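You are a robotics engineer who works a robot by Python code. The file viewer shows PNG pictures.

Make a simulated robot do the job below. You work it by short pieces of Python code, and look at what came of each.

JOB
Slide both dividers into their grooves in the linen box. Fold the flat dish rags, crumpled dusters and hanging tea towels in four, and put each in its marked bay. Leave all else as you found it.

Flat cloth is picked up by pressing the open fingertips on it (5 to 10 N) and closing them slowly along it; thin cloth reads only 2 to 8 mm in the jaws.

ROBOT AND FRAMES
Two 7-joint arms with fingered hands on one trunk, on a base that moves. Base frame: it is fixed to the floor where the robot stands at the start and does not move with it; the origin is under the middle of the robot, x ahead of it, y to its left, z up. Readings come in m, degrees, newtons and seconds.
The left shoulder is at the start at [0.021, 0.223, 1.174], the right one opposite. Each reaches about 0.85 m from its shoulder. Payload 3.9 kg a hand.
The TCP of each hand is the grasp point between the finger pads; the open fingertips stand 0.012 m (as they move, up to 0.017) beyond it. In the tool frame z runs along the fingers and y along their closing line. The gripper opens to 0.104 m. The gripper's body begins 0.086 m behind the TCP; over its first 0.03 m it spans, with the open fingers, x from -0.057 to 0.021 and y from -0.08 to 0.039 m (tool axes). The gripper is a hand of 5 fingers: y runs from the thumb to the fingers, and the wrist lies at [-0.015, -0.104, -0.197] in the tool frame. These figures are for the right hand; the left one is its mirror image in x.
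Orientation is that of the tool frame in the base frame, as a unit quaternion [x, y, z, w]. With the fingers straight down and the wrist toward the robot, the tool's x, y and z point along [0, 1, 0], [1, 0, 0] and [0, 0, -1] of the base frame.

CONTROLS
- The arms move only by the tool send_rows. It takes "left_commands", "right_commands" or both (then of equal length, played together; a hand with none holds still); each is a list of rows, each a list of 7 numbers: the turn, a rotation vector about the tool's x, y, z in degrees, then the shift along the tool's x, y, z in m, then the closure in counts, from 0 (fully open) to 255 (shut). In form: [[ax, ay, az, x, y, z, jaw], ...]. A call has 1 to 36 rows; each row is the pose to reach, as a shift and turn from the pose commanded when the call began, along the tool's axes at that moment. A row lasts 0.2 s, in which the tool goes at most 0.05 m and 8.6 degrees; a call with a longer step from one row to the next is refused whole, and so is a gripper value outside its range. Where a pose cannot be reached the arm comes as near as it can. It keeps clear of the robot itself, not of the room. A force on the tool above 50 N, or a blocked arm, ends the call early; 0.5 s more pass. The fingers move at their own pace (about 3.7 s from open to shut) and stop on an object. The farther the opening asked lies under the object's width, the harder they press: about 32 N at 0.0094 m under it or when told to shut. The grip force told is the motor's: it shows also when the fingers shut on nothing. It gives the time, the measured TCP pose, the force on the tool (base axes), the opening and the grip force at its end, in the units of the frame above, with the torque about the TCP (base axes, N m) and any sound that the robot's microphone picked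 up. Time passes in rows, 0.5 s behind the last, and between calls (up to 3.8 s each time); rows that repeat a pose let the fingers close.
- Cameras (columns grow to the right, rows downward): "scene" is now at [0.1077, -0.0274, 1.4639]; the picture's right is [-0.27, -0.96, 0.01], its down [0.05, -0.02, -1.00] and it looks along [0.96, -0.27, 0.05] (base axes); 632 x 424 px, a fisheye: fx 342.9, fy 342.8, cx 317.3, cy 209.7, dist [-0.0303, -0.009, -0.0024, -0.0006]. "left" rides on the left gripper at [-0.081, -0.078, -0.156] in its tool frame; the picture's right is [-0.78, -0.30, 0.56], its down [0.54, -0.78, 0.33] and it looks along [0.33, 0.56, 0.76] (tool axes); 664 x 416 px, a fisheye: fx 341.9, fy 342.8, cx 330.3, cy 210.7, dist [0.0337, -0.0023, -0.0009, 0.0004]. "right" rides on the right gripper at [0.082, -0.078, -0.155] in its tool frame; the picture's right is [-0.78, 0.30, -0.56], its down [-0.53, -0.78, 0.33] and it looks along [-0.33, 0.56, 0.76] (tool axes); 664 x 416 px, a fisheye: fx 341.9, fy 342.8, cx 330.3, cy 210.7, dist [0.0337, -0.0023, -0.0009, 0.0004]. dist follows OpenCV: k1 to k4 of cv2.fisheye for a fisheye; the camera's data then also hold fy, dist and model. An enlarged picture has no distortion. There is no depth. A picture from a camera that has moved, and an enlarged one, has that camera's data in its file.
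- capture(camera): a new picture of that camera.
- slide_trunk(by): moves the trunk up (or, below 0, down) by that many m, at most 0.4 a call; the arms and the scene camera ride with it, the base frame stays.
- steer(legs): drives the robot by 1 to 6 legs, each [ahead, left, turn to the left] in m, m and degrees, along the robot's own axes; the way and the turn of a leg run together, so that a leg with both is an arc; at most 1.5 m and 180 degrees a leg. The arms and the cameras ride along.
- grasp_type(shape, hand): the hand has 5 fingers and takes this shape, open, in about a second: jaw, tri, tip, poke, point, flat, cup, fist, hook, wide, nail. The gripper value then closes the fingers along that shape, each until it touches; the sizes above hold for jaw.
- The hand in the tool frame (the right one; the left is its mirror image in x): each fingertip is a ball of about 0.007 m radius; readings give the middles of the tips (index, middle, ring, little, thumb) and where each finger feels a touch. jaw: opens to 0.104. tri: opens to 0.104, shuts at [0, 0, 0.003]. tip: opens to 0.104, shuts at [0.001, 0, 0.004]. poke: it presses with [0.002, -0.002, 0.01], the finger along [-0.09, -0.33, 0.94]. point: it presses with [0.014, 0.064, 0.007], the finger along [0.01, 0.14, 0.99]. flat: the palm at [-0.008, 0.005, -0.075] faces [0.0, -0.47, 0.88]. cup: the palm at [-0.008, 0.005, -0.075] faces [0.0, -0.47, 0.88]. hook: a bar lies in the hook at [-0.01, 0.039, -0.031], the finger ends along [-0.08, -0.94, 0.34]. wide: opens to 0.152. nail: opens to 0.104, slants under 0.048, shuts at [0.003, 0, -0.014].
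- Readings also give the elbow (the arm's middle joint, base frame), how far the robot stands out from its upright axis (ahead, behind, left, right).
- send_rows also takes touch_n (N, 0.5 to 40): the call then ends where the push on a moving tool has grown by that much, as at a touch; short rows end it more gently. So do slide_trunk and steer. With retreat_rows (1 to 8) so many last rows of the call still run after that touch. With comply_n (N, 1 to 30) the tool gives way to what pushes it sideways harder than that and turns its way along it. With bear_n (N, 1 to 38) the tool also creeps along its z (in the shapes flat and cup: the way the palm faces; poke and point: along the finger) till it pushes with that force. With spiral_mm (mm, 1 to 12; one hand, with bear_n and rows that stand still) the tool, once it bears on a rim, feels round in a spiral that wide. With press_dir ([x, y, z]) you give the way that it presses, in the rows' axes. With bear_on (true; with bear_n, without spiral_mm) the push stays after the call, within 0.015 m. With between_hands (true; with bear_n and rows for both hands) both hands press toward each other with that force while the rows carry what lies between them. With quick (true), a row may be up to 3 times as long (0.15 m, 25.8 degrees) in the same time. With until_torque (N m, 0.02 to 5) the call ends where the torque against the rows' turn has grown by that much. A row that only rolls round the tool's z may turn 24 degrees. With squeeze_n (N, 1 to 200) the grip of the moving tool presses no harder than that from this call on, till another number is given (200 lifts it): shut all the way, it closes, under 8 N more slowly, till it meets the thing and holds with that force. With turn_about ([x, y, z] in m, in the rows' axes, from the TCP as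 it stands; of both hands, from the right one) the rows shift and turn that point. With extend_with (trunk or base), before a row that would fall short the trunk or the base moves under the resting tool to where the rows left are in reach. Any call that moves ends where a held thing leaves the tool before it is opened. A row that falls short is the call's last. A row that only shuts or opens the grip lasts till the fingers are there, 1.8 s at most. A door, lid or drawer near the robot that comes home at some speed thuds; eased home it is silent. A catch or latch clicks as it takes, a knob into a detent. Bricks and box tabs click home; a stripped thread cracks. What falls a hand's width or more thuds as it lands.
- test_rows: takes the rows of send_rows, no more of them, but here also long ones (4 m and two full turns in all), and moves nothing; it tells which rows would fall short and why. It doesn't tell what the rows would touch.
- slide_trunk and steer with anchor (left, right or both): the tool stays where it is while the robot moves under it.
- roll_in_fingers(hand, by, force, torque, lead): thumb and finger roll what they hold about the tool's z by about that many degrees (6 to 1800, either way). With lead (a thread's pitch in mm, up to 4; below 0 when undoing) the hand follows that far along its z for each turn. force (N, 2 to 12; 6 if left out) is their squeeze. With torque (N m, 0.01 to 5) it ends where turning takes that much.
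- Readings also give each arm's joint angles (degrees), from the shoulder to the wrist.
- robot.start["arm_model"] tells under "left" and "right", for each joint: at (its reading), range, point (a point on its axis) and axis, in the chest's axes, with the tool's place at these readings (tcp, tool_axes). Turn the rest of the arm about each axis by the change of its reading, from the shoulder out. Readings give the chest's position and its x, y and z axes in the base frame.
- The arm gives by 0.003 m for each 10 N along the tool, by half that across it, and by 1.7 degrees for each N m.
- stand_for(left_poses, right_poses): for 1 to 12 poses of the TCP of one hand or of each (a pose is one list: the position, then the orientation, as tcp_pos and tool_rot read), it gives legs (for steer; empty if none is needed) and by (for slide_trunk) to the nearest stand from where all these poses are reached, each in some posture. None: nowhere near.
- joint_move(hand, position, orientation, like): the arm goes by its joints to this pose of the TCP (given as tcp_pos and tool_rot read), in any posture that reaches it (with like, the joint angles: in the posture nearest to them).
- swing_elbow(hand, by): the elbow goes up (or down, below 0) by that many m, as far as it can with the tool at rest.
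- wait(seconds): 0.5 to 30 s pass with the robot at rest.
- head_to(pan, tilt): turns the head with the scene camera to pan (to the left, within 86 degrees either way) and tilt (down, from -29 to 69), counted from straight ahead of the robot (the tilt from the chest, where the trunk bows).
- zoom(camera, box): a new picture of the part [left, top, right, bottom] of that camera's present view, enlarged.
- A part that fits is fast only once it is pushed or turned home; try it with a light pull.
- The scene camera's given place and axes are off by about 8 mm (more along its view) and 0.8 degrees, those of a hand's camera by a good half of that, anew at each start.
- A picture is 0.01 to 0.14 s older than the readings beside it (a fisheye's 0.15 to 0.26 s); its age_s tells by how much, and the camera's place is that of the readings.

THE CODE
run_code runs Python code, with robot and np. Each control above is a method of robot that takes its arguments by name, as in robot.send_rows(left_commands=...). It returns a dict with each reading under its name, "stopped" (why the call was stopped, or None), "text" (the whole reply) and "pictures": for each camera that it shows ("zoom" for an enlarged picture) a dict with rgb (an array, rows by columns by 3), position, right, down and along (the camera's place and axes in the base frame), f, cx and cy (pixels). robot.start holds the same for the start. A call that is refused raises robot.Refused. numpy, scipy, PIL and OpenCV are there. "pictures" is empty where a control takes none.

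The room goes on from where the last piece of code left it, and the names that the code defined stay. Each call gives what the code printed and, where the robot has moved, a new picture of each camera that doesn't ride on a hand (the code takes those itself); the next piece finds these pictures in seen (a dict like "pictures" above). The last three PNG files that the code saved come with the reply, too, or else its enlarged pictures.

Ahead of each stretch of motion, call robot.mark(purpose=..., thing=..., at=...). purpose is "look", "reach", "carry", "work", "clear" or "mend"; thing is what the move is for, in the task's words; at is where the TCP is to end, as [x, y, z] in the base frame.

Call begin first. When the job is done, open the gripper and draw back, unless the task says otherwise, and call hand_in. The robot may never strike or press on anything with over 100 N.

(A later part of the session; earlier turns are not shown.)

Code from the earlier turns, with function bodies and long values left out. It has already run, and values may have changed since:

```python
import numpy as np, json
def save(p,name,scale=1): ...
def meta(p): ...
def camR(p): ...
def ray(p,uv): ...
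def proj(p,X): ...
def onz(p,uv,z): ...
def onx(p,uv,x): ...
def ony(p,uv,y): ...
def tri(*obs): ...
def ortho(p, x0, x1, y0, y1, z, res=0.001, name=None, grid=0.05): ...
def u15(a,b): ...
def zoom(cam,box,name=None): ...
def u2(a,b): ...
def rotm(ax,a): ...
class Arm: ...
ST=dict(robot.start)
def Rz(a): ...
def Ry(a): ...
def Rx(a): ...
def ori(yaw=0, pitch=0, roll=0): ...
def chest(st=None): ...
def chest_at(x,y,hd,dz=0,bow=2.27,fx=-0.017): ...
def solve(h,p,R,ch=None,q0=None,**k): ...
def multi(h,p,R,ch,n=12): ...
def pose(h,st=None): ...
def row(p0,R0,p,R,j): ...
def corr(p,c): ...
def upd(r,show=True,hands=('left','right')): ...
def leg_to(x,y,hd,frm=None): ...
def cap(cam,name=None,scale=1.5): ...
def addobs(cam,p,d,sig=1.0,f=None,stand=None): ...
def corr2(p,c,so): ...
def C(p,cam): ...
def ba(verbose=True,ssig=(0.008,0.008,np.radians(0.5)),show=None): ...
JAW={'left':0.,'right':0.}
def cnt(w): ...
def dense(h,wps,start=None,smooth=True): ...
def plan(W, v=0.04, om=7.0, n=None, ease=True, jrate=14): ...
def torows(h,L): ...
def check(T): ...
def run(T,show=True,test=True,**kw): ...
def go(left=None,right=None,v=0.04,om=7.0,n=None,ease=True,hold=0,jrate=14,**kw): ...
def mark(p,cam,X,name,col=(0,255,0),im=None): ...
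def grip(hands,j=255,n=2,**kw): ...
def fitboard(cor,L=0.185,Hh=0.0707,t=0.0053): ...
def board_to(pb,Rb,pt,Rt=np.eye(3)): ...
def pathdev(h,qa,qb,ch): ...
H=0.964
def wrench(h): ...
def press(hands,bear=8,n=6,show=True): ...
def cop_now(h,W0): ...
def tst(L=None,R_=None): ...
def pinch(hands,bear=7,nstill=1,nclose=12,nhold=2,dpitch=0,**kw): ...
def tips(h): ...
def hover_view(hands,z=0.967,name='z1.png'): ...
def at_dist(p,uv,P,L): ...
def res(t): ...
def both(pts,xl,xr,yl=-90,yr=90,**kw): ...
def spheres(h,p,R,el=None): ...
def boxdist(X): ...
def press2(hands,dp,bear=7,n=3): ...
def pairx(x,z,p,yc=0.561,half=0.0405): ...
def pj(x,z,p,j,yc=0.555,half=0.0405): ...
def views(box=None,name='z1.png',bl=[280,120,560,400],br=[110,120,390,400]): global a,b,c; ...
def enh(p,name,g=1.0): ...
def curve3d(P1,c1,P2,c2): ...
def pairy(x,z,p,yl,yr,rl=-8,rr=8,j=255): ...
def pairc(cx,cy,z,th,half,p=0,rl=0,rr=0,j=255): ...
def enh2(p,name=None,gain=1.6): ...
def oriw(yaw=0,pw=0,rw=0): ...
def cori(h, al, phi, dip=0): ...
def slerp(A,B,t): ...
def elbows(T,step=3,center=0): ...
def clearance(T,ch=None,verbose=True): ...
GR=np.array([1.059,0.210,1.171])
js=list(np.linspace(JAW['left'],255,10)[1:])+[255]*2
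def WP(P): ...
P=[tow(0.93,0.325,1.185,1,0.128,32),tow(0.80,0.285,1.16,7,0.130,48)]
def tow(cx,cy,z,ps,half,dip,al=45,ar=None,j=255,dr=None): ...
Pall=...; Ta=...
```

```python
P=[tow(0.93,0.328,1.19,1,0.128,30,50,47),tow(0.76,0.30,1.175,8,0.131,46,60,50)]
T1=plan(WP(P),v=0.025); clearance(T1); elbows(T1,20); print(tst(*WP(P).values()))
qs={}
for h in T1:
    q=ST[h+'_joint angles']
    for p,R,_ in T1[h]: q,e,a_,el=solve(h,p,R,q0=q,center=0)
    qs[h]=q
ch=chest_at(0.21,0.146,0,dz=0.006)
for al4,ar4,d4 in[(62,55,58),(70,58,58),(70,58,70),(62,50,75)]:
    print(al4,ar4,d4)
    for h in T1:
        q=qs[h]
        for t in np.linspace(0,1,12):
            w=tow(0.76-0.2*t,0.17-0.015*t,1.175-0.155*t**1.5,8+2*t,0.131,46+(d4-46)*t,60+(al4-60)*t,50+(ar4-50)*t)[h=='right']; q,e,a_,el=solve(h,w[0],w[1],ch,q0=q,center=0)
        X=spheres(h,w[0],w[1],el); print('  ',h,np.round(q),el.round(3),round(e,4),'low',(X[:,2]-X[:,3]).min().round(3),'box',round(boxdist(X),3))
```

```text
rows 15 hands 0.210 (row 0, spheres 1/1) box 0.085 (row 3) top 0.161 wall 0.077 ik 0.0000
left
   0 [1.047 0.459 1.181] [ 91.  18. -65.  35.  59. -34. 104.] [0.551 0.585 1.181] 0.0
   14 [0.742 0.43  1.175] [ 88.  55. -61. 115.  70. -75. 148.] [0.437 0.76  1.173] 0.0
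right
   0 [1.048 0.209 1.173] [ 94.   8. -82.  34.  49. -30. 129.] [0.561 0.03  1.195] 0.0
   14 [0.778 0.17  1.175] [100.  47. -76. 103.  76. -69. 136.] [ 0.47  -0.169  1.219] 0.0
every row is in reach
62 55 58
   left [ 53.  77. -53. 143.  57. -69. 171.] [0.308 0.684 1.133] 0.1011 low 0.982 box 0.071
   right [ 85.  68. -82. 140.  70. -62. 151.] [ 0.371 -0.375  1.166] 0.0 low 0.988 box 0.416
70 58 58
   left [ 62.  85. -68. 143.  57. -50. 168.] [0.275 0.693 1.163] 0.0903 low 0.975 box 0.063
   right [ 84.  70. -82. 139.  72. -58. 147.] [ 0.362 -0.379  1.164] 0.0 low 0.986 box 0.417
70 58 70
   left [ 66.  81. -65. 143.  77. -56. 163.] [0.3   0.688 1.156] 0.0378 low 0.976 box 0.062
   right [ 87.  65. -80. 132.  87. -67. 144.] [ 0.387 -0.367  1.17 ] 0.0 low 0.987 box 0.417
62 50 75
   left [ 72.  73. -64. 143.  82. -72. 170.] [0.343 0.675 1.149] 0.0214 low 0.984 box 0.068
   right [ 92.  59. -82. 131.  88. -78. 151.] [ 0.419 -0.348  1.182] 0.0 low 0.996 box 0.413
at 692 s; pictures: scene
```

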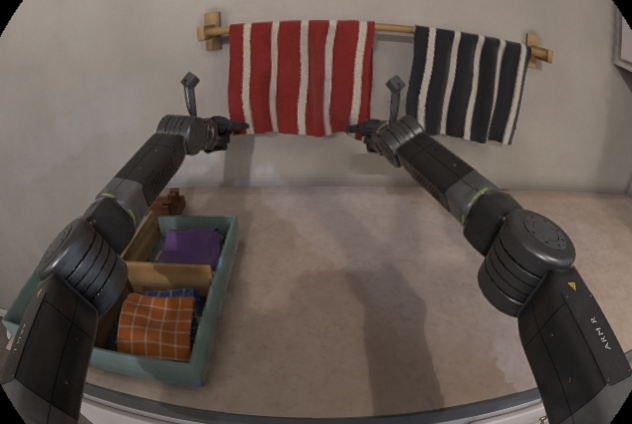

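```python
for bx,ps in[(0.21,8),(0.19,8),(0.19,3)]:
  ch=chest_at(bx,0.146,0,dz=0.006)
  for al4,ar4,d4 in[(62,55,88),(68,58,85),(55,50,95)]:
    print(bx,ps,al4,ar4,d4)
    for h in T1:
        q=qs[h]
        for t in np.linspace(0,1,12):
            w=tow(0.76+(bx-0.21)*(1-t)-0.205*t,0.17-0.015*t,1.175-0.16*t**1.5,8+(ps-8)*t,0.131,46+(d4-46)*t,60+(al4-60)*t,50+(ar4-50)*t)[h=='right']; q,e,a_,el=solve(h,w[0],w[1],ch,q0=q,center=0)
        X=spheres(h,w[0],w[1],el); print('  ',h,np.round(q),el.round(3),round(e,4),'low',(X[:,2]-X[:,3]).min().round(3),'box',round(boxdist(X),3))
```

```text
0.21 8 62 55 88
   left [ 73.  70. -64. 137.  96. -76. 163.] [0.358 0.669 1.145] 0.0 low 0.982 box 0.062
   right [ 90.  58. -81. 123. 101. -80. 147.] [ 0.424 -0.344  1.177] 0.0 low 0.989 box 0.415
0.21 8 68 58 85
   left [ 69.  75. -63. 139.  95. -66. 158.] [0.33  0.68  1.147] 0.0 low 0.976 box 0.058
   right [ 89.  60. -80. 125. 100. -76. 145.] [ 0.411 -0.353  1.172] 0.0 low 0.986 box 0.416
0.21 8 55 50 95
   left [ 77.  63. -65. 132. 102. -87. 167.] [0.395 0.651 1.145] 0.0 low 0.989 box 0.067
   right [ 93.  52. -83. 118. 105. -88. 149.] [ 0.449 -0.324  1.185] 0.0 low 0.991 box 0.412
0.19 8 62 55 88
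   left [ 73.  67. -64. 133.  96. -77. 161.] [0.35  0.664 1.142] 0.0 low 0.982 box 0.062
   right [ 90.  56. -81. 119. 101. -81. 145.] [ 0.413 -0.338  1.177] 0.0 low 0.989 box 0.415
0.19 8 68 58 85
   left [ 69.  72. -63. 135.  96. -67. 156.] [0.323 0.675 1.142] 0.0 low 0.976 box 0.058
   right [ 89.  58. -81. 121. 100. -77. 143.] [ 0.4   -0.347  1.172] 0.0 low 0.986 box 0.416
0.19 8 55 50 95
   left [ 78.  61. -66. 128. 101. -87. 165.] [0.385 0.645 1.143] 0.0 low 0.989 box 0.067
   right [ 93.  50. -83. 114. 105. -89. 147.] [ 0.437 -0.317  1.185] 0.0 low 0.991 box 0.412
0.19 3 62 55 88
   left [ 74.  66. -64. 128.  99. -78. 153.] [0.359 0.659 1.14 ] 0.0 low 0.982 box 0.053
   right [ 90.  58. -81. 123. 100. -80. 152.] [ 0.404 -0.344  1.177] 0.0 low 0.989 box 0.416
0.19 3 68 58 85
   left [ 70.  70. -63. 130.  99. -70. 148.] [0.334 0.67  1.138] 0.0 low 0.976 box 0.048
   right [ 89.  60. -81. 125.  98. -75. 151.] [ 0.391 -0.353  1.173] 0.0 low 0.986 box 0.417
0.19 3 55 50 95
   left [ 78.  59. -66. 123. 102. -89. 158.] [0.393 0.64  1.143] 0.0 low 0.989 box 0.06
   right [ 93.  52. -82. 118. 104. -87. 154.] [ 0.428 -0.325  1.185] 0.0 low 0.991 box 0.414
at 692 s; pictures: none, as the robot has not moved
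```

```python
robot.mark(purpose='work',thing='red tea towel, take off the rail',at=[0.778,0.17,1.175])
P=[tow(0.93,0.328,1.19,1,0.128,30,50,47),tow(0.76,0.30,1.175,8,0.131,50,58,50)]
T1=plan(WP(P),v=0.022); r=run(T1)
views([180,0,440,220],bl=[200,20,664,416],br=[0,20,464,416])
```

```text
t 696.9 stopped: None base [0.2124, 0.2761, -0.0] chest [0.1924, 0.278, 1.181]
  left [0.7421 0.4296 1.1758] ypr [ 52.5 -40.3 -57.3] F [-0.1, 0.3, 0.6] M [0.0, 0.05, -0.04] w 0.0023 g 10.3 q [93.1, 53.2, -65.2, 112.1, 74.3, -77.7, 148.8] el [0.44, 0.753, 1.193]
  right [0.7787 0.1714 1.175 ] ypr [-44.7 -36.   52.6] F [-0.7, -0.3, 0.1] M [0.03, 0.03, -0.06] w 0.0036 g 9.9 q [104.1, 45.1, -80.2, 99.3, 81.6, -69.7, 135.0] el [0.471, -0.163, 1.235]
  | left joints allow a turn about the tool's z of: [360.0, -50.0]
  | right joints allow a turn about the tool's z of: [100.0, -360.0]
at 697 s; pictures: scene, z1.png, b.png
```

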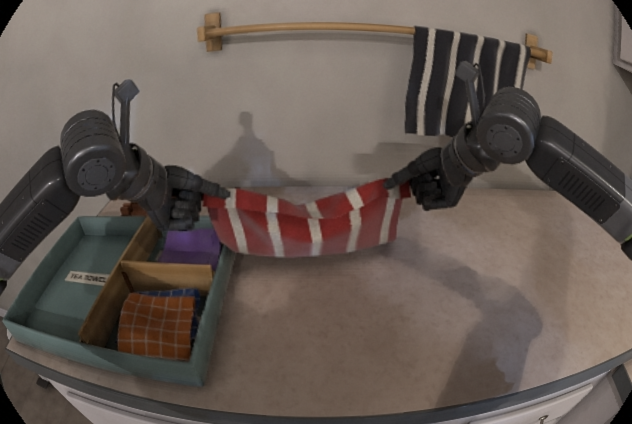

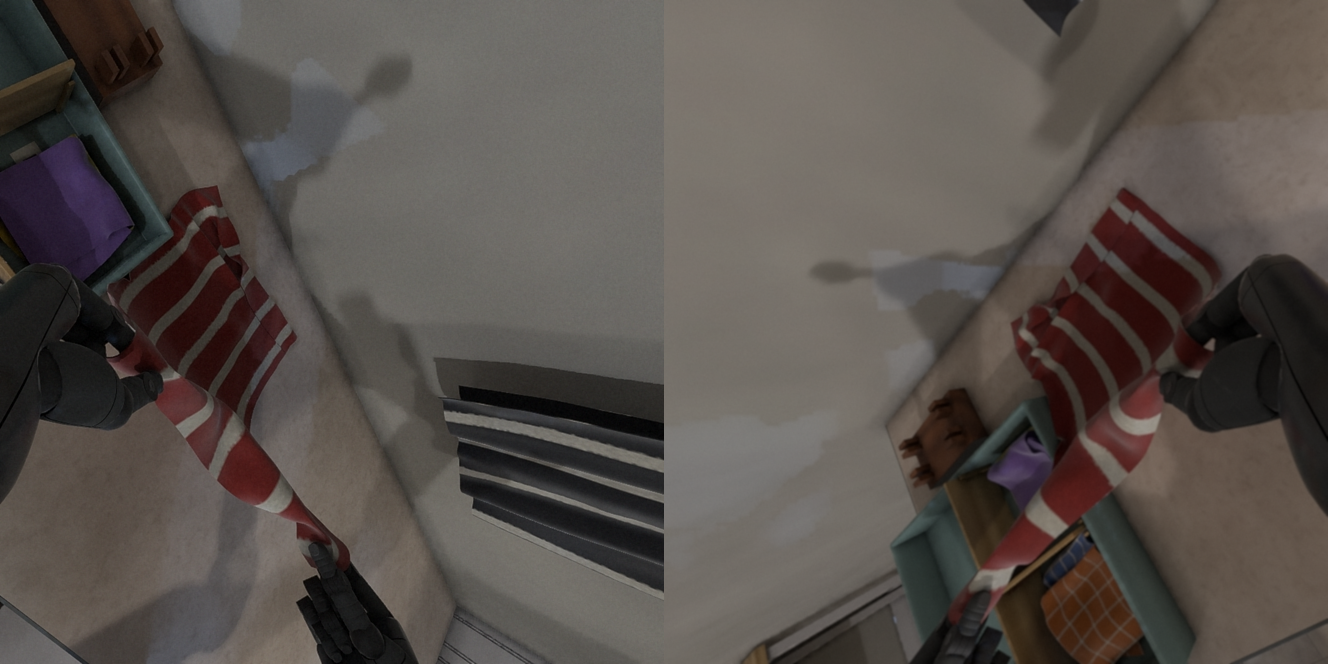

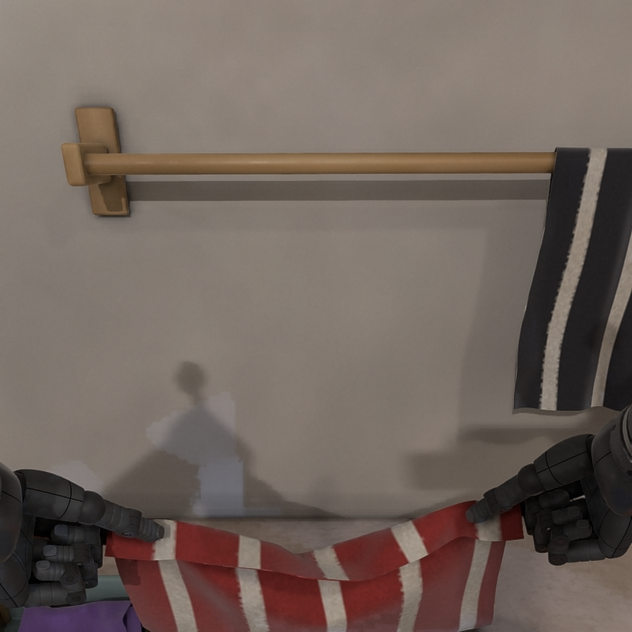

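```python
for d,al in[(25,55),(15,55),(35,62)]:
    P=[tow(0.76,0.275,1.30,4,0.134,(50+d)/2,57,52),tow(0.70,0.268,1.44,1,0.136,d+3,al,al),tow(0.60,0.272,1.505,0,0.136,d,al,al)]
    T1=plan(WP(P),v=0.025); clearance(T1); elbows(T1,6); print(tst(*WP(P).values()))
```

```text
rows 19 hands 0.228 (row 0, spheres 1/1) box 0.107 (row 0) top 0.184 wall 0.336 ik 0.0000
left
   0 [0.744 0.427 1.186] [ 94.  52. -65. 111.  74. -78. 148.] [0.444 0.751 1.195] 0.0
   6 [0.75  0.408 1.315] [105.  46. -61. 104.  74. -81. 142.] [0.463 0.725 1.244] 0.0
   12 [0.698 0.404 1.439] [119.  42. -57.  99.  77. -88. 138.] [0.455 0.707 1.304] 0.0
   18 [0.6   0.408 1.505] [130.  42. -51. 100.  84. -98. 141.] [0.425 0.708 1.346] 0.0
right
   0 [0.779 0.168 1.185] [105.  46. -80.  99.  81. -70. 135.] [ 0.469 -0.164  1.237] 0.0
   6 [0.767 0.14  1.316] [114.  48. -74.  99.  81. -72. 134.] [ 0.446 -0.176  1.272] 0.0
   12 [0.703 0.132 1.439] [126.  48. -68.  97.  85. -79. 134.] [ 0.422 -0.174  1.317] 0.0
   18 [0.6   0.136 1.505] [138.  47. -63. 100.  91. -91. 140.] [ 0.389 -0.173  1.356] 0.0
every row is in reach
rows 19 hands 0.228 (row 0, spheres 1/1) box 0.107 (row 0) top 0.184 wall 0.336 ik 0.0000
left
   0 [0.744 0.427 1.186] [ 94.  53. -65. 112.  74. -78. 148.] [0.444 0.751 1.195] 0.0
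   6 [0.75  0.408 1.315] [103.  48. -61. 108.  68. -77. 143.] [0.458 0.733 1.236] 0.0
   12 [0.698 0.404 1.439] [115.  45. -56. 107.  69. -81. 140.] [0.45  0.723 1.286] 0.0
   18 [0.6   0.408 1.505] [127.  45. -51. 108.  78. -91. 142.] [0.422 0.724 1.328] 0.0
right
   0 [0.779 0.168 1.185] [105.  46. -80. 100.  81. -69. 135.] [ 0.469 -0.165  1.237] 0.0
   6 [0.767 0.14  1.316] [112.  51. -74. 103.  76. -67. 136.] [ 0.44  -0.185  1.263] 0.0
   12 [0.703 0.132 1.439] [123.  52. -68. 105.  77. -71. 137.] [ 0.415 -0.19   1.299] 0.0
   18 [0.6   0.136 1.505] [135.  51. -63. 109.  83. -84. 141.] [ 0.385 -0.188  1.338] 0.0
every row is in reach
rows 19 hands 0.228 (row 0, spheres 1/1) box 0.107 (row 0) top 0.185 wall 0.336 ik 0.0000
left
   0 [0.744 0.427 1.186] [ 94.  52. -65. 111.  74. -78. 148.] [0.445 0.75  1.196] 0.0
   6 [0.75  0.408 1.315] [106.  44. -61.  99.  79. -84. 140.] [0.469 0.717 1.251] 0.0
   12 [0.698 0.404 1.439] [118.  40. -54.  89.  87. -91. 134.] [0.461 0.7   1.306] 0.0
   18 [0.6   0.408 1.505] [ 129.   40.  -50.   91.   94. -100.  139.] [0.431 0.702 1.347] 0.0
right
   0 [0.779 0.168 1.185] [105.  45. -80.  99.  82. -70. 135.] [ 0.47  -0.163  1.238] 0.0
   6 [0.767 0.14  1.316] [115.  46. -74.  94.  86. -76. 131.] [ 0.452 -0.166  1.28 ] 0.0
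   12 [0.703 0.132 1.439] [125.  46. -66.  87.  97. -83. 128.] [ 0.431 -0.165  1.32 ] 0.0
   18 [0.6   0.136 1.505] [137.  46. -62.  91. 101. -93. 136.] [ 0.397 -0.167  1.357] 0.0
every row is in reach
at 697 s; pictures: scene
```

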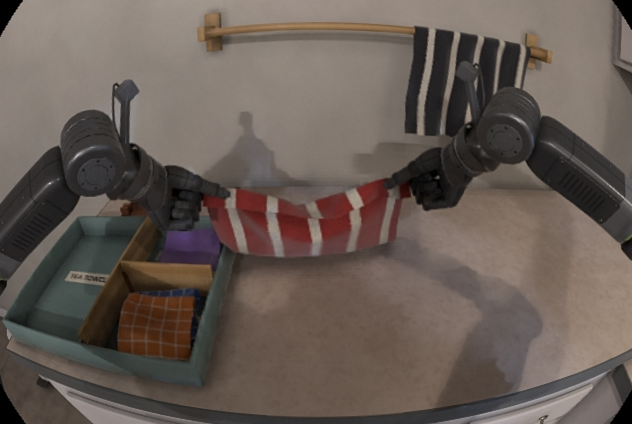

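```python
robot.mark(purpose='work',thing='red tea towel, hang it out flat',at=[0.56,0.05,1.505])
P=[tow(0.76,0.275,1.30,4,0.133,45,57,53),tow(0.70,0.268,1.44,1,0.134,40,58,58),tow(0.605,0.272,1.505,0,0.135,38,58,58)]
T1=plan(WP(P),v=0.025); r=run(T1)
if not r['stopped']:
    r=upd(robot.steer(legs=[leg_to(0.175,0.19,0)]))
    r=upd(robot.head_to(pan=0,tilt=42),False)
a=cap('left','l.png',1.5); c=cap('right','r.png',1.5)
```

```text
t 702.2 stopped: None base [0.2124, 0.2761, -0.0] chest [0.1911, 0.2777, 1.1808]
  left [0.6043 0.4081 1.505 ] ypr [ 38.1 -31.5 -68. ] F [-0.2, 0.4, 0.5] M [0.01, 0.07, -0.04] w 0.0023 g 10.3 q [132.4, 38.4, -53.6, 88.0, 94.1, -102.7, 139.4] el [0.425, 0.692, 1.362]
  right [0.6032 0.137  1.5045] ypr [-38.1 -31.4  67.7] F [-1.1, -0.6, 0.2] M [0.04, 0.05, -0.06] w 0.0036 g 9.9 q [138.5, 42.6, -63.3, 88.1, 99.9, -97.5, 137.5] el [0.399, -0.153, 1.37]
  | left joints allow a turn about the tool's z of: [280.0, -70.0]
  | right joints allow a turn about the tool's z of: [70.0, -280.0]
t 704.1 stopped: None base [0.1779, 0.1948, -0.0] chest [0.1541, 0.1915, 1.1808]
  left [0.5674 0.3201 1.5054] ypr [ 38.  -31.6 -67.6] F [-0.1, 0.9, 0.3] M [-0.03, 0.05, -0.11] w 0.0023 g 10.6 q [132.6, 38.1, -53.7, 87.7, 94.1, -102.9, 139.3] el [0.389, 0.604, 1.363]
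  right [0.5661 0.0495 1.504 ] ypr [-38.3 -31.4  67.8] F [-0.8, -0.5, -0.2] M [0.05, 0.04, -0.07] w 0.0036 g 10.2 q [138.4, 42.7, -63.2, 88.2, 99.9, -97.5, 137.5] el [0.362, -0.24, 1.369]
at 706 s; pictures: scene, l.png, r.png
```

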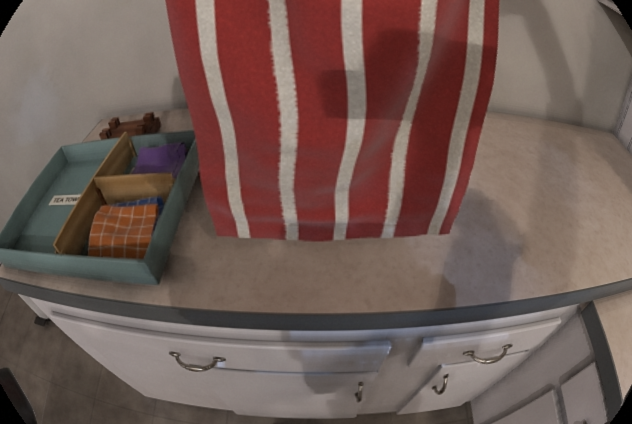

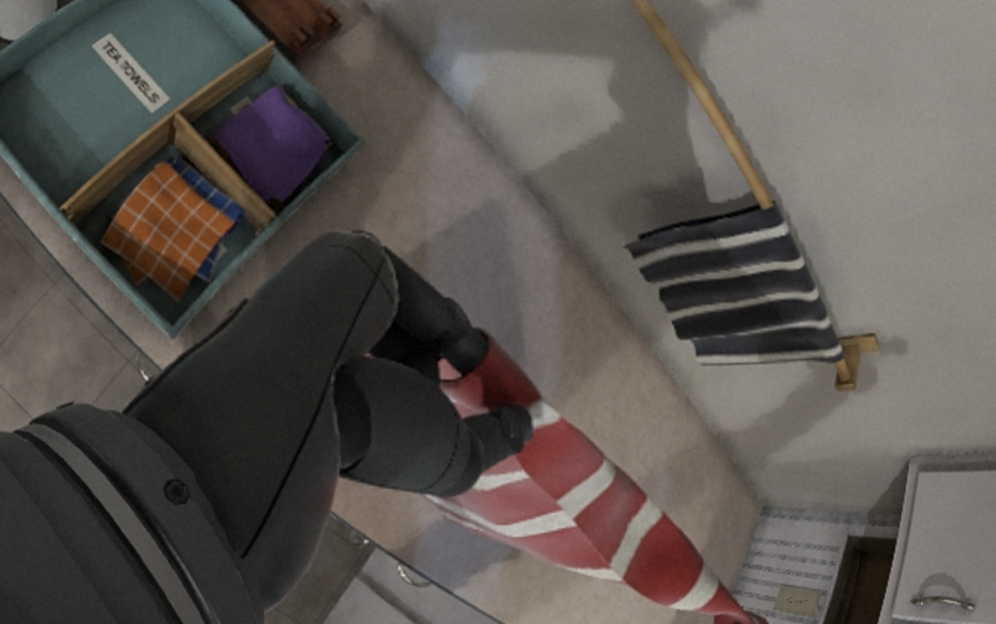

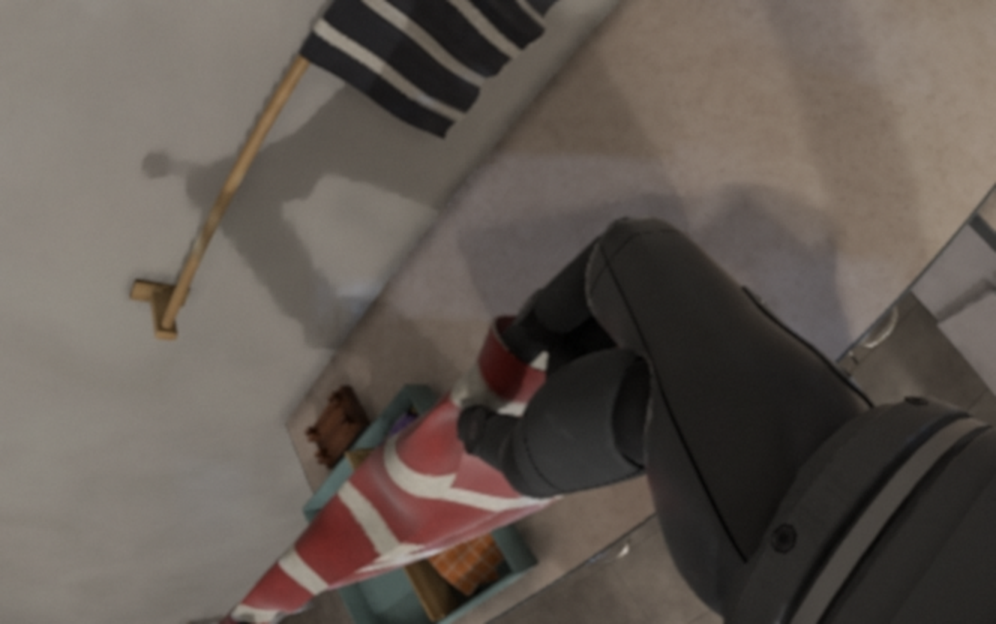

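```python
b=zoom('scene',[190,130,490,330],'b.png'); B=C(b,'scene')
s=cap('scene'); S=C(s,'scene')
for x in(0.55,0.567,0.585): print(x,onx(S,(217,235),x),onx(S,(450,233),x),onx(S,(340,239),x))
a=zoom('left',[230,230,530,416],'a.png'); c=zoom('right',[130,230,430,416],'c.png')
```

```text
0.55 [0.55   0.3261 1.0862] [0.55   0.0281 1.0883] [0.55   0.1709 1.0799]
0.567 [0.567  0.334  1.0671] [0.567  0.0179 1.0694] [0.567  0.1693 1.0605]
0.585 [0.585  0.3424 1.047 ] [0.585  0.0071 1.0494] [0.585  0.1678 1.0399]
at 706 s; pictures: b.png, a.png, c.png
```

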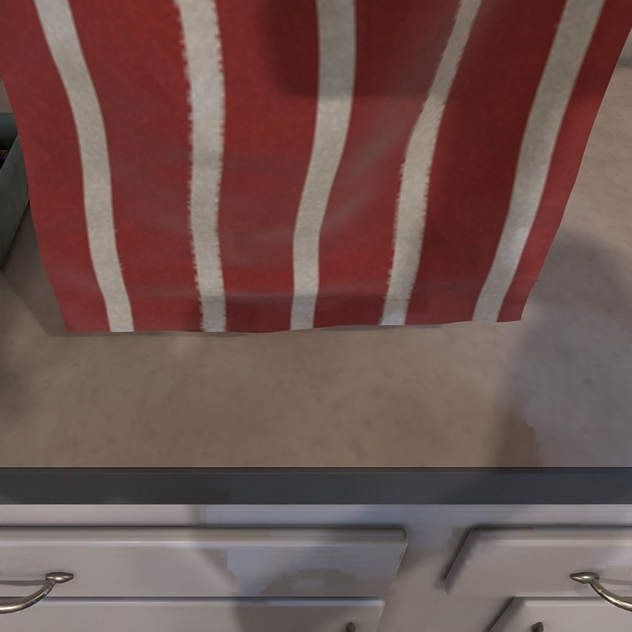

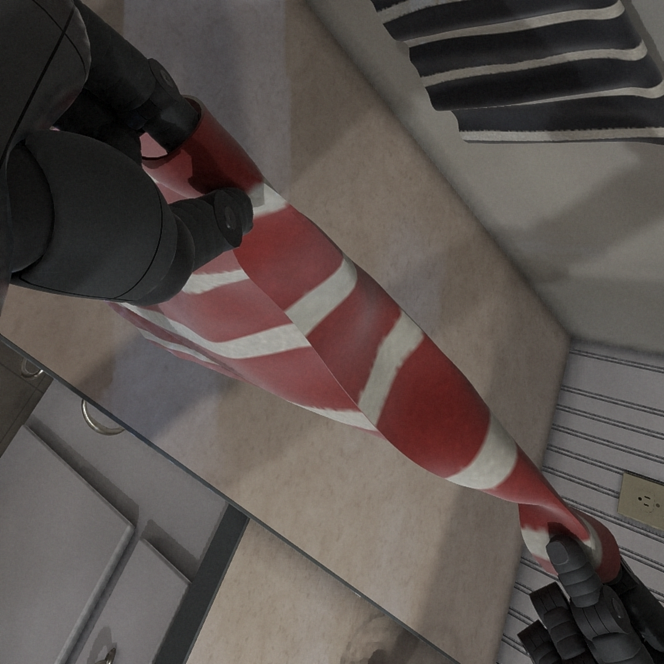

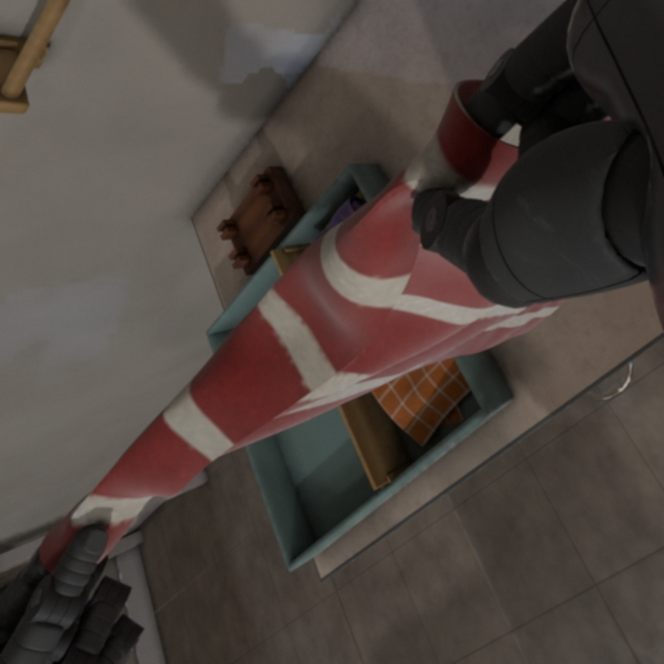

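```python
yc=0.188
pts=[(0.556,1.455,38),(0.575,1.427,38),(0.615,1.402,38),(0.66,1.372,39),(0.72,1.317,41),(0.785,1.243,44),(0.832,1.185,47)]
P=[tow(x,yc,z,0,0.1355,d,57,57) for x,z,d in pts]
T1=plan(WP(P),v=0.021); clearance(T1); elbows(T1,12); print(tst(*WP(P).values()))
robot.mark(purpose='work',thing='red tea towel, first fold',at=[0.832,0.052,1.185])
r=run(T1)
b=zoom('scene',[180,70,480,330],'b.png'); a=cap('left','l.png',1.5); c=cap('right','r.png',1.5)
```

```text
rows 24 hands 0.240 (row 5, spheres 1/1) box 0.138 (row 23) top 0.186 wall 0.285 ik 0.0000
left
   0 [0.563 0.321 1.496] [ 132.   39.  -53.   91.   95. -103.  141.] [0.388 0.611 1.358] 0.0
   12 [0.7   0.324 1.337] [109.  45. -61.  99.  82. -83. 136.] [0.423 0.636 1.26 ] 0.0
   23 [0.832 0.324 1.185] [ 94.  37. -68.  79.  77. -68. 123.] [0.465 0.599 1.198] 0.0
right
   0 [0.562 0.051 1.495] [138.  44. -63.  91. 100. -97. 139.] [ 0.36  -0.245  1.365] 0.0
   12 [0.7   0.052 1.337] [116.  49. -71.  98.  88. -77. 136.] [ 0.401 -0.264  1.282] 0.0
   23 [0.832 0.052 1.185] [100.  40. -78.  78.  83. -62. 123.] [ 0.455 -0.225  1.223] 0.0
every row is in reach
t 712.1 stopped: None base [0.1779, 0.1951, -0.0] chest [0.1566, 0.1919, 1.181]
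  left [0.8327 0.3249 1.1845] ypr [ 43.6 -37.8 -59.7] F [-0.1, 0.4, 0.3] M [-0.01, 0.01, -0.05] w 0.0023 g 10.3 q [93.4, 37.5, -66.3, 79.2, 76.1, -68.7, 122.9] el [0.465, 0.6, 1.195]
  right [0.8325 0.0526 1.1842] ypr [-43.5 -37.7  59.5] F [-1.1, -0.6, 0.3] M [0.04, 0.02, -0.07] w 0.0036 g 10.0 q [99.9, 39.8, -77.2, 79.1, 82.7, -63.1, 123.0] el [0.455, -0.226, 1.221]
  | left joints allow a turn about the tool's z of: [70.0, -70.0]
  | right joints allow a turn about the tool's z of: [60.0, -160.0]
at 712 s; pictures: scene, b.png, l.png, r.png
```

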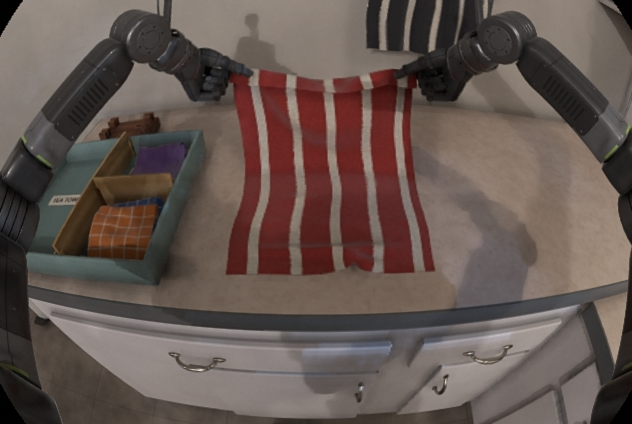

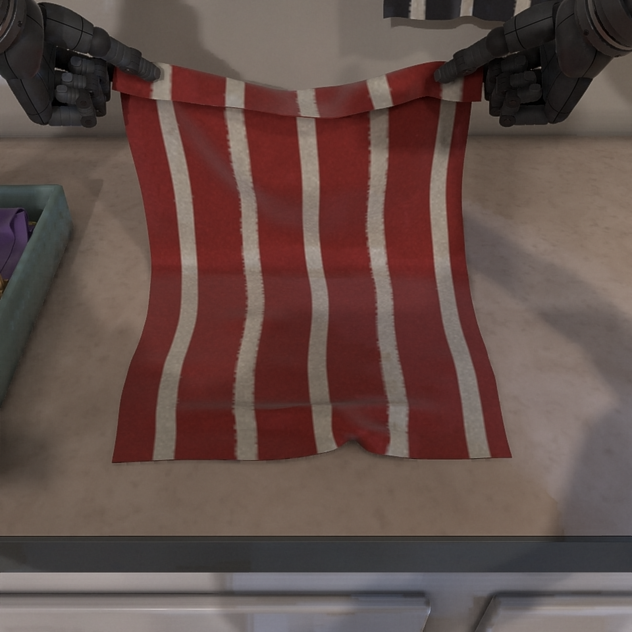

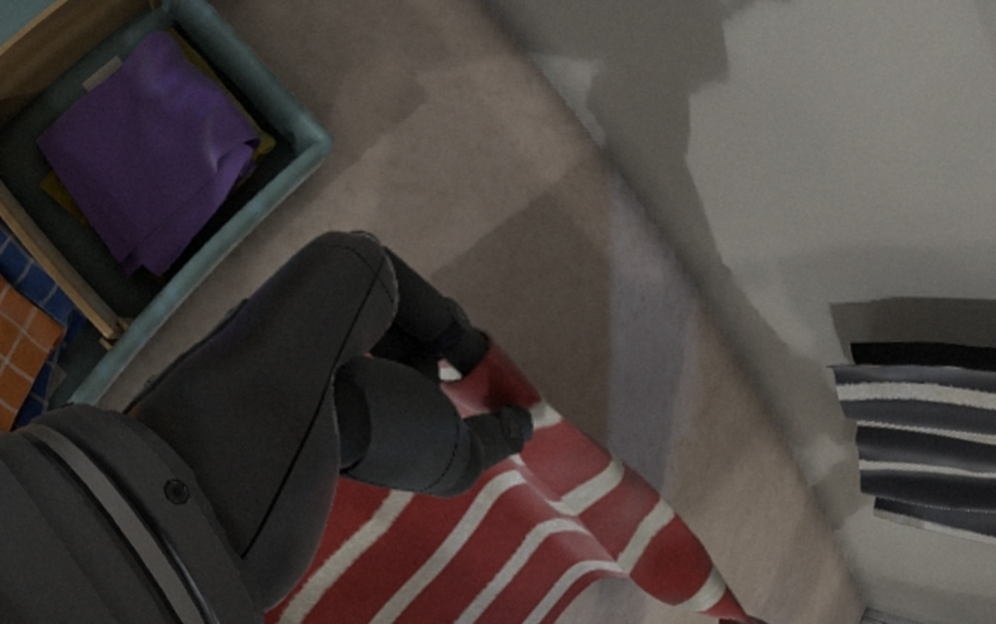

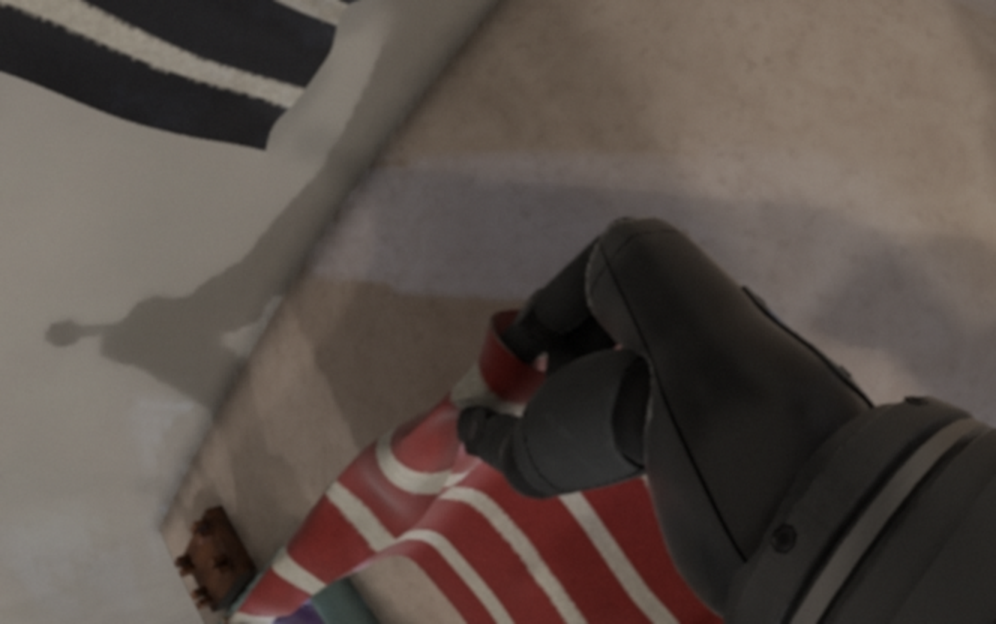

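```python
B=C(b,'scene')
NL=onz(B,(112,462),H+0.002); NR=onz(B,(511,457),H+0.002); print(NL,NR,np.linalg.norm(NL-NR))
for uv in[(119,410),(128,370),(140,340),(148,315),(150,280),(148,240),(140,190),(130,140),(121,95)]: print('L',uv,onz(B,uv,H+0.002).round(3),ony(B,uv,NL[1]).round(3))
for uv in[(503,410),(493,370),(483,335),(471,305),(466,270),(462,220),(463,170),(467,130),(472,102)]: print('R',uv,onz(B,uv,H+0.002).round(3),ony(B,uv,NR[1]).round(3))
print('held corners',onx(B,(112,92),0.825),onx(B,(481,99),0.825),'mid',onx(B,(310,117),0.82))
a2=zoom('left',[20,10,230,220],'a.png')
```

```text
[0.5748 0.3438 0.966 ] [0.5797 0.0105 0.966 ] 0.3333155251906495
L (119, 410) [0.631 0.349 0.966] [0.619 0.344 0.98 ]
L (128, 370) [0.68  0.35  0.966] [0.664 0.344 0.983]
L (140, 340) [0.721 0.345 0.966] [0.716 0.344 0.971]
L (148, 315) [0.759 0.344 0.966] [0.76  0.344 0.965]
L (150, 280) [0.817 0.351 0.966] [0.793 0.344 0.986]
L (148, 240) [0.894 0.365 0.966] [0.815 0.344 1.021]
L (140, 190) [1.009 0.395 0.966] [0.82  0.344 1.077]
L (130, 140) [1.154 0.435 0.966] [0.819 0.344 1.131]
L (121, 95) [1.318 0.48  0.966] [0.817 0.344 1.174]
R (503, 410) [0.63  0.005 0.966] [0.619 0.011 0.979]
R (493, 370) [0.679 0.002 0.966] [0.661 0.011 0.985]
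R (483, 335) [0.727 0.001 0.966] [0.705 0.011 0.988]
R (471, 305) [0.774 0.003 0.966] [0.754 0.011 0.983]
R (466, 270) [ 0.834 -0.004  0.966] [0.793 0.011 0.998]
R (462, 220) [ 0.935 -0.02   0.966] [0.842 0.011 1.027]
R (463, 170) [ 1.06  -0.046  0.966] [0.875 0.011 1.068]
R (467, 130) [ 1.182 -0.077  0.966] [0.891 0.011 1.105]
R (472, 102) [ 1.283 -0.106  0.966] [0.893 0.011 1.133]
held corners [0.825  0.3535 1.1734] [0.825  0.0234 1.1655] mid [0.82   0.1765 1.1518]
at 712 s; pictures: a.png
```

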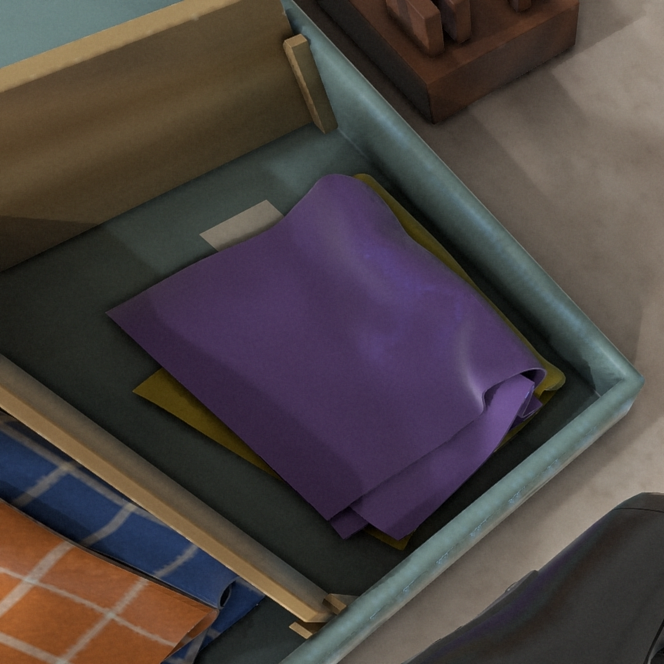

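```python
pts=[(0.80,0.186,1.17,52),(0.745,0.183,1.135,60),(0.685,0.18,1.087,71),(0.638,0.178,1.04,81),(0.608,0.177,1.012,87)]
P=[tow(x,y,z,0.8,0.1375,d,57,57) for x,y,z,d in pts]
T1=plan(WP(P),v=0.02); o=clearance(T1); elbows(T1,12); print(tst(*WP(P).values()))
assert o[:,3].min()>0.01 and o[:,4].min()>0.006
robot.mark(purpose='work',thing='red tea towel, first fold',at=[0.608,0.04,1.012])
r=run(T1)
b=zoom('scene',[180,110,480,330],'b.png'); a=cap('left','l.png',1.5); c=cap('right','r.png',1.5)
```

```text
rows 17 hands 0.242 (row 0, spheres 1/1) box 0.028 (row 16) top 0.020 wall 0.291 ik 0.0000
left
   0 [0.825 0.325 1.182] [ 93.  38. -66.  81.  76. -70. 124.] [0.465 0.603 1.194] 0.0
   12 [0.65  0.316 1.054] [ 85.  50. -69. 108.  91. -83. 146.] [0.418 0.656 1.158] 0.0
   16 [0.606 0.314 1.012] [ 81.  53. -71. 112.  95. -83. 149.] [0.407 0.664 1.144] 0.0
right
   0 [0.826 0.052 1.181] [100.  41. -77.  80.  84. -64. 123.] [ 0.455 -0.228  1.22 ] 0.0
   12 [0.654 0.041 1.054] [ 93.  55. -81. 106.  98. -77. 138.] [ 0.399 -0.288  1.189] 0.0
   16 [0.61  0.04  1.012] [ 90.  58. -83. 110. 101. -78. 141.] [ 0.388 -0.296  1.176] 0.0
every row is in reach
t 716.3 stopped: None base [0.1779, 0.1951, -0.0] chest [0.1546, 0.1917, 1.1845]
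  left [0.606  0.3138 1.0119] ypr [ 86.4 -56.7  -5.5] F [-0.1, 0.3, 0.3] M [-0.03, -0.01, -0.02] w 0.0023 g 10.5 q [79.8, 52.3, -70.3, 112.2, 94.4, -83.5, 149.0] el [0.405, 0.663, 1.145]
  right [0.6095 0.04   1.0125] ypr [-84.9 -57.    5.2] F [-0.2, -0.3, 0.1] M [0.05, 0.03, -0.06] w 0.0036 g 9.9 q [88.8, 57.3, -81.8, 110.1, 100.7, -78.2, 141.0] el [0.387, -0.296, 1.176]
  | left joints allow a turn about the tool's z of: [100.0, -80.0]
  | right joints allow a turn about the tool's z of: [80.0, -90.0]
at 717 s; pictures: scene, b.png, l.png, r.png
```

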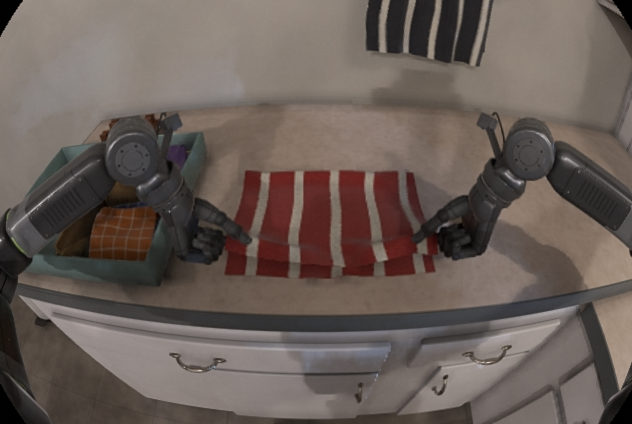

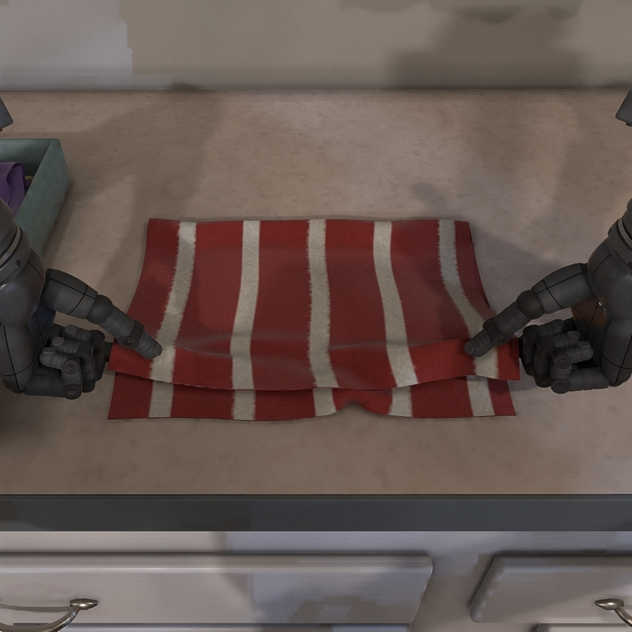

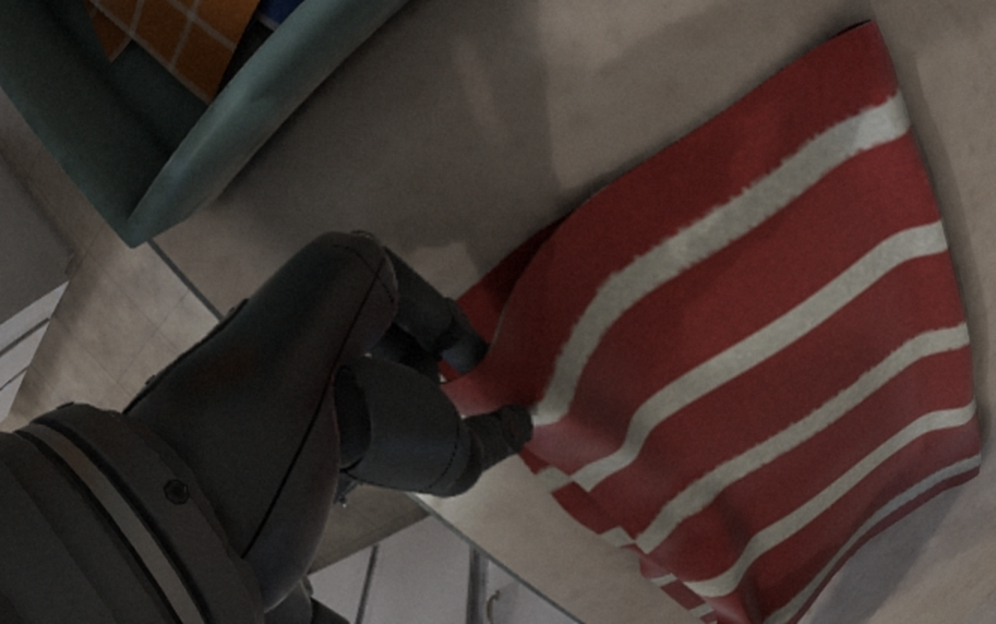

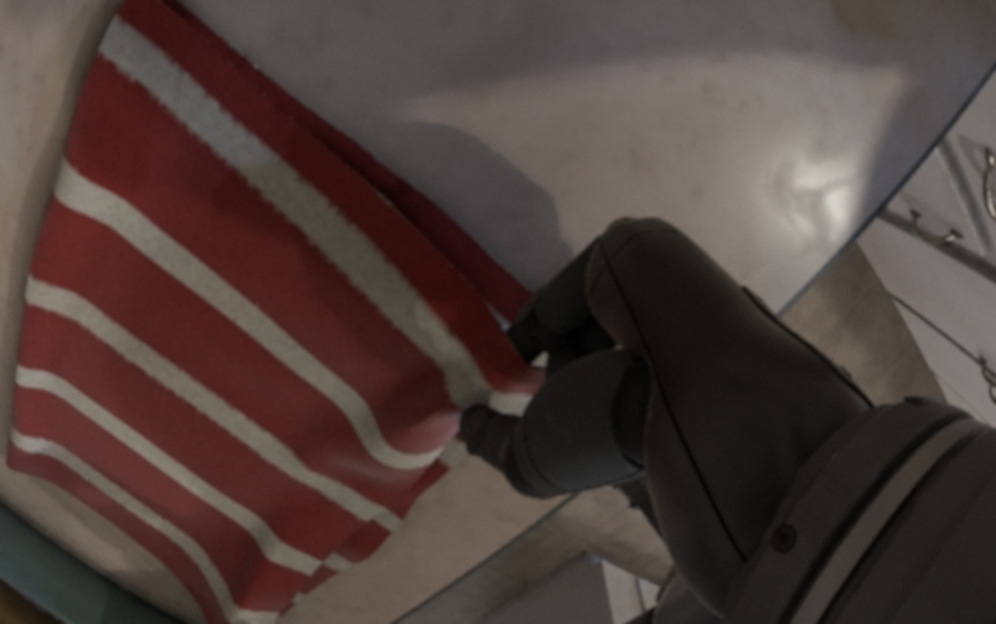

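```python
B=C(b,'scene')
print(onz(B,(107,418),H+0.002),onz(B,(516,414),H+0.002),'fold',onz(B,(149,218),H+0.015),onz(B,(469,221),H+0.015))
for z in(0.99,1.0,1.01): print(z,onz(B,(108,370),z),onz(B,(520,379),z),onz(B,(330,389),z))
```

```text
[0.5762 0.3466 0.966 ] [0.5801 0.0085 0.966 ] fold [0.8308 0.3502 0.979 ] [ 0.8239 -0.0001  0.979 ]
0.99 [0.6074 0.3474 0.99  ] [0.5976 0.0066 0.99  ] [0.5875 0.1629 0.99  ]
1.0 [0.5993 0.3437 1.    ] [0.5897 0.0111 1.    ] [0.5798 0.1637 1.    ]
1.01 [0.5911 0.3401 1.01  ] [0.5818 0.0157 1.01  ] [0.5722 0.1645 1.01  ]
at 717 s; pictures: none, as the robot has not moved
```

```python
j=cnt(0.022); j2=cnt(0.03)
robot.mark(purpose='work',thing='red tea towel, first fold',at=[0.604,0.04,1.003])
P=[tow(0.602,0.177,1.003,1.6,0.1375,88,57,57)]
r=go(left=[P[0][0]],right=[P[0][1]],v=0.01)
robot.mark(purpose='clear',thing='red tea towel',at=[0.555,0.02,1.04])
P=[tow(0.602,0.177,1.003,1.6,0.139,88,57,57,j),tow(0.575,0.175,1.003,1.6,0.152,88,57,57,j),tow(0.555,0.173,1.012,1.6,0.158,88,52,52,j2),tow(0.56,0.173,1.05,1.6,0.155,88,42,42,j2)]
T1=plan(WP(P),v=0.014); o=clearance(T1); elbows(T1,12); assert o[:,3].min()>0.01
r=run(T1,squeeze_n=15)
b=zoom('scene',[180,110,480,330],'b.png'); o=ortho(C(b,'scene'),0.52,0.88,-0.04,0.40,0.970,res=0.0005,name='o.png')
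```

```text
t 718.7 stopped: None base [0.1779, 0.1951, -0.0] chest [0.1545, 0.1918, 1.1845]
  left [0.5982 0.3141 1.0035] ypr [ 88.9 -57.1  -3.2] F [0.1, 0.0, 0.4] M [0.03, 0.01, -0.02] w 0.0023 g 10.0 q [78.6, 53.1, -70.5, 113.4, 94.5, -82.7, 150.1] el [0.401, 0.666, 1.142]
  right [0.6057 0.04   1.003 ] ypr [-84.7 -57.1   4.2] F [-0.6, -0.9, -0.2] M [0.07, 0.03, -0.04] w 0.0039 g 9.9 q [87.7, 57.4, -82.1, 110.1, 100.6, -77.9, 139.6] el [0.386, -0.296, 1.173]
  | left joints allow a turn about the tool's z of: [360.0, -80.0]
  | right joints allow a turn about the tool's z of: [80.0, -90.0]
rows 13 hands 0.243 (row 0, spheres 1/1) box 0.013 (row 7) top 0.011 wall 0.428 ik 0.0000
left
   0 [0.598 0.314 1.003] [ 79.  53. -71. 113.  94. -83. 150.] [0.402 0.666 1.141] 0.0
   12 [0.556 0.328 1.05 ] [  90.   49.  -71.  120.   97. -100.  163.] [0.422 0.651 1.182] 0.0
right
   0 [0.606 0.04  1.003] [ 88.  57. -82. 110. 101. -78. 139.] [ 0.386 -0.296  1.172] 0.0
   12 [0.564 0.018 1.05 ] [ 98.  56. -82. 118. 100. -95. 151.] [ 0.39  -0.292  1.209] 0.0
t 722.7 stopped: None base [0.178, 0.1951, -0.0] chest [0.1545, 0.1918, 1.1839]
  left [0.555  0.3285 1.0501] ypr [ 89.3 -42.   -3.2] F [-0.1, 0.1, 0.1] M [-0.01, -0.02, -0.02] w 0.0269 g 0.0 q [91.2, 50.0, -72.5, 120.8, 97.6, -99.2, 163.0] el [0.419, 0.654, 1.187]
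  right [0.5643 0.0183 1.0508] ypr [-87.2 -41.9   2.2] F [-0.1, -0.3, 0.2] M [0.04, 0.02, -0.04] w 0.0298 g 0.1 q [98.9, 56.0, -82.0, 117.9, 100.9, -95.2, 151.7] el [0.391, -0.292, 1.21]
  | left joints allow a turn about the tool's z of: [110.0, -60.0]
  | right joints allow a turn about the tool's z of: [70.0, -100.0]
at 723 s; pictures: scene, b.png, o.png
```

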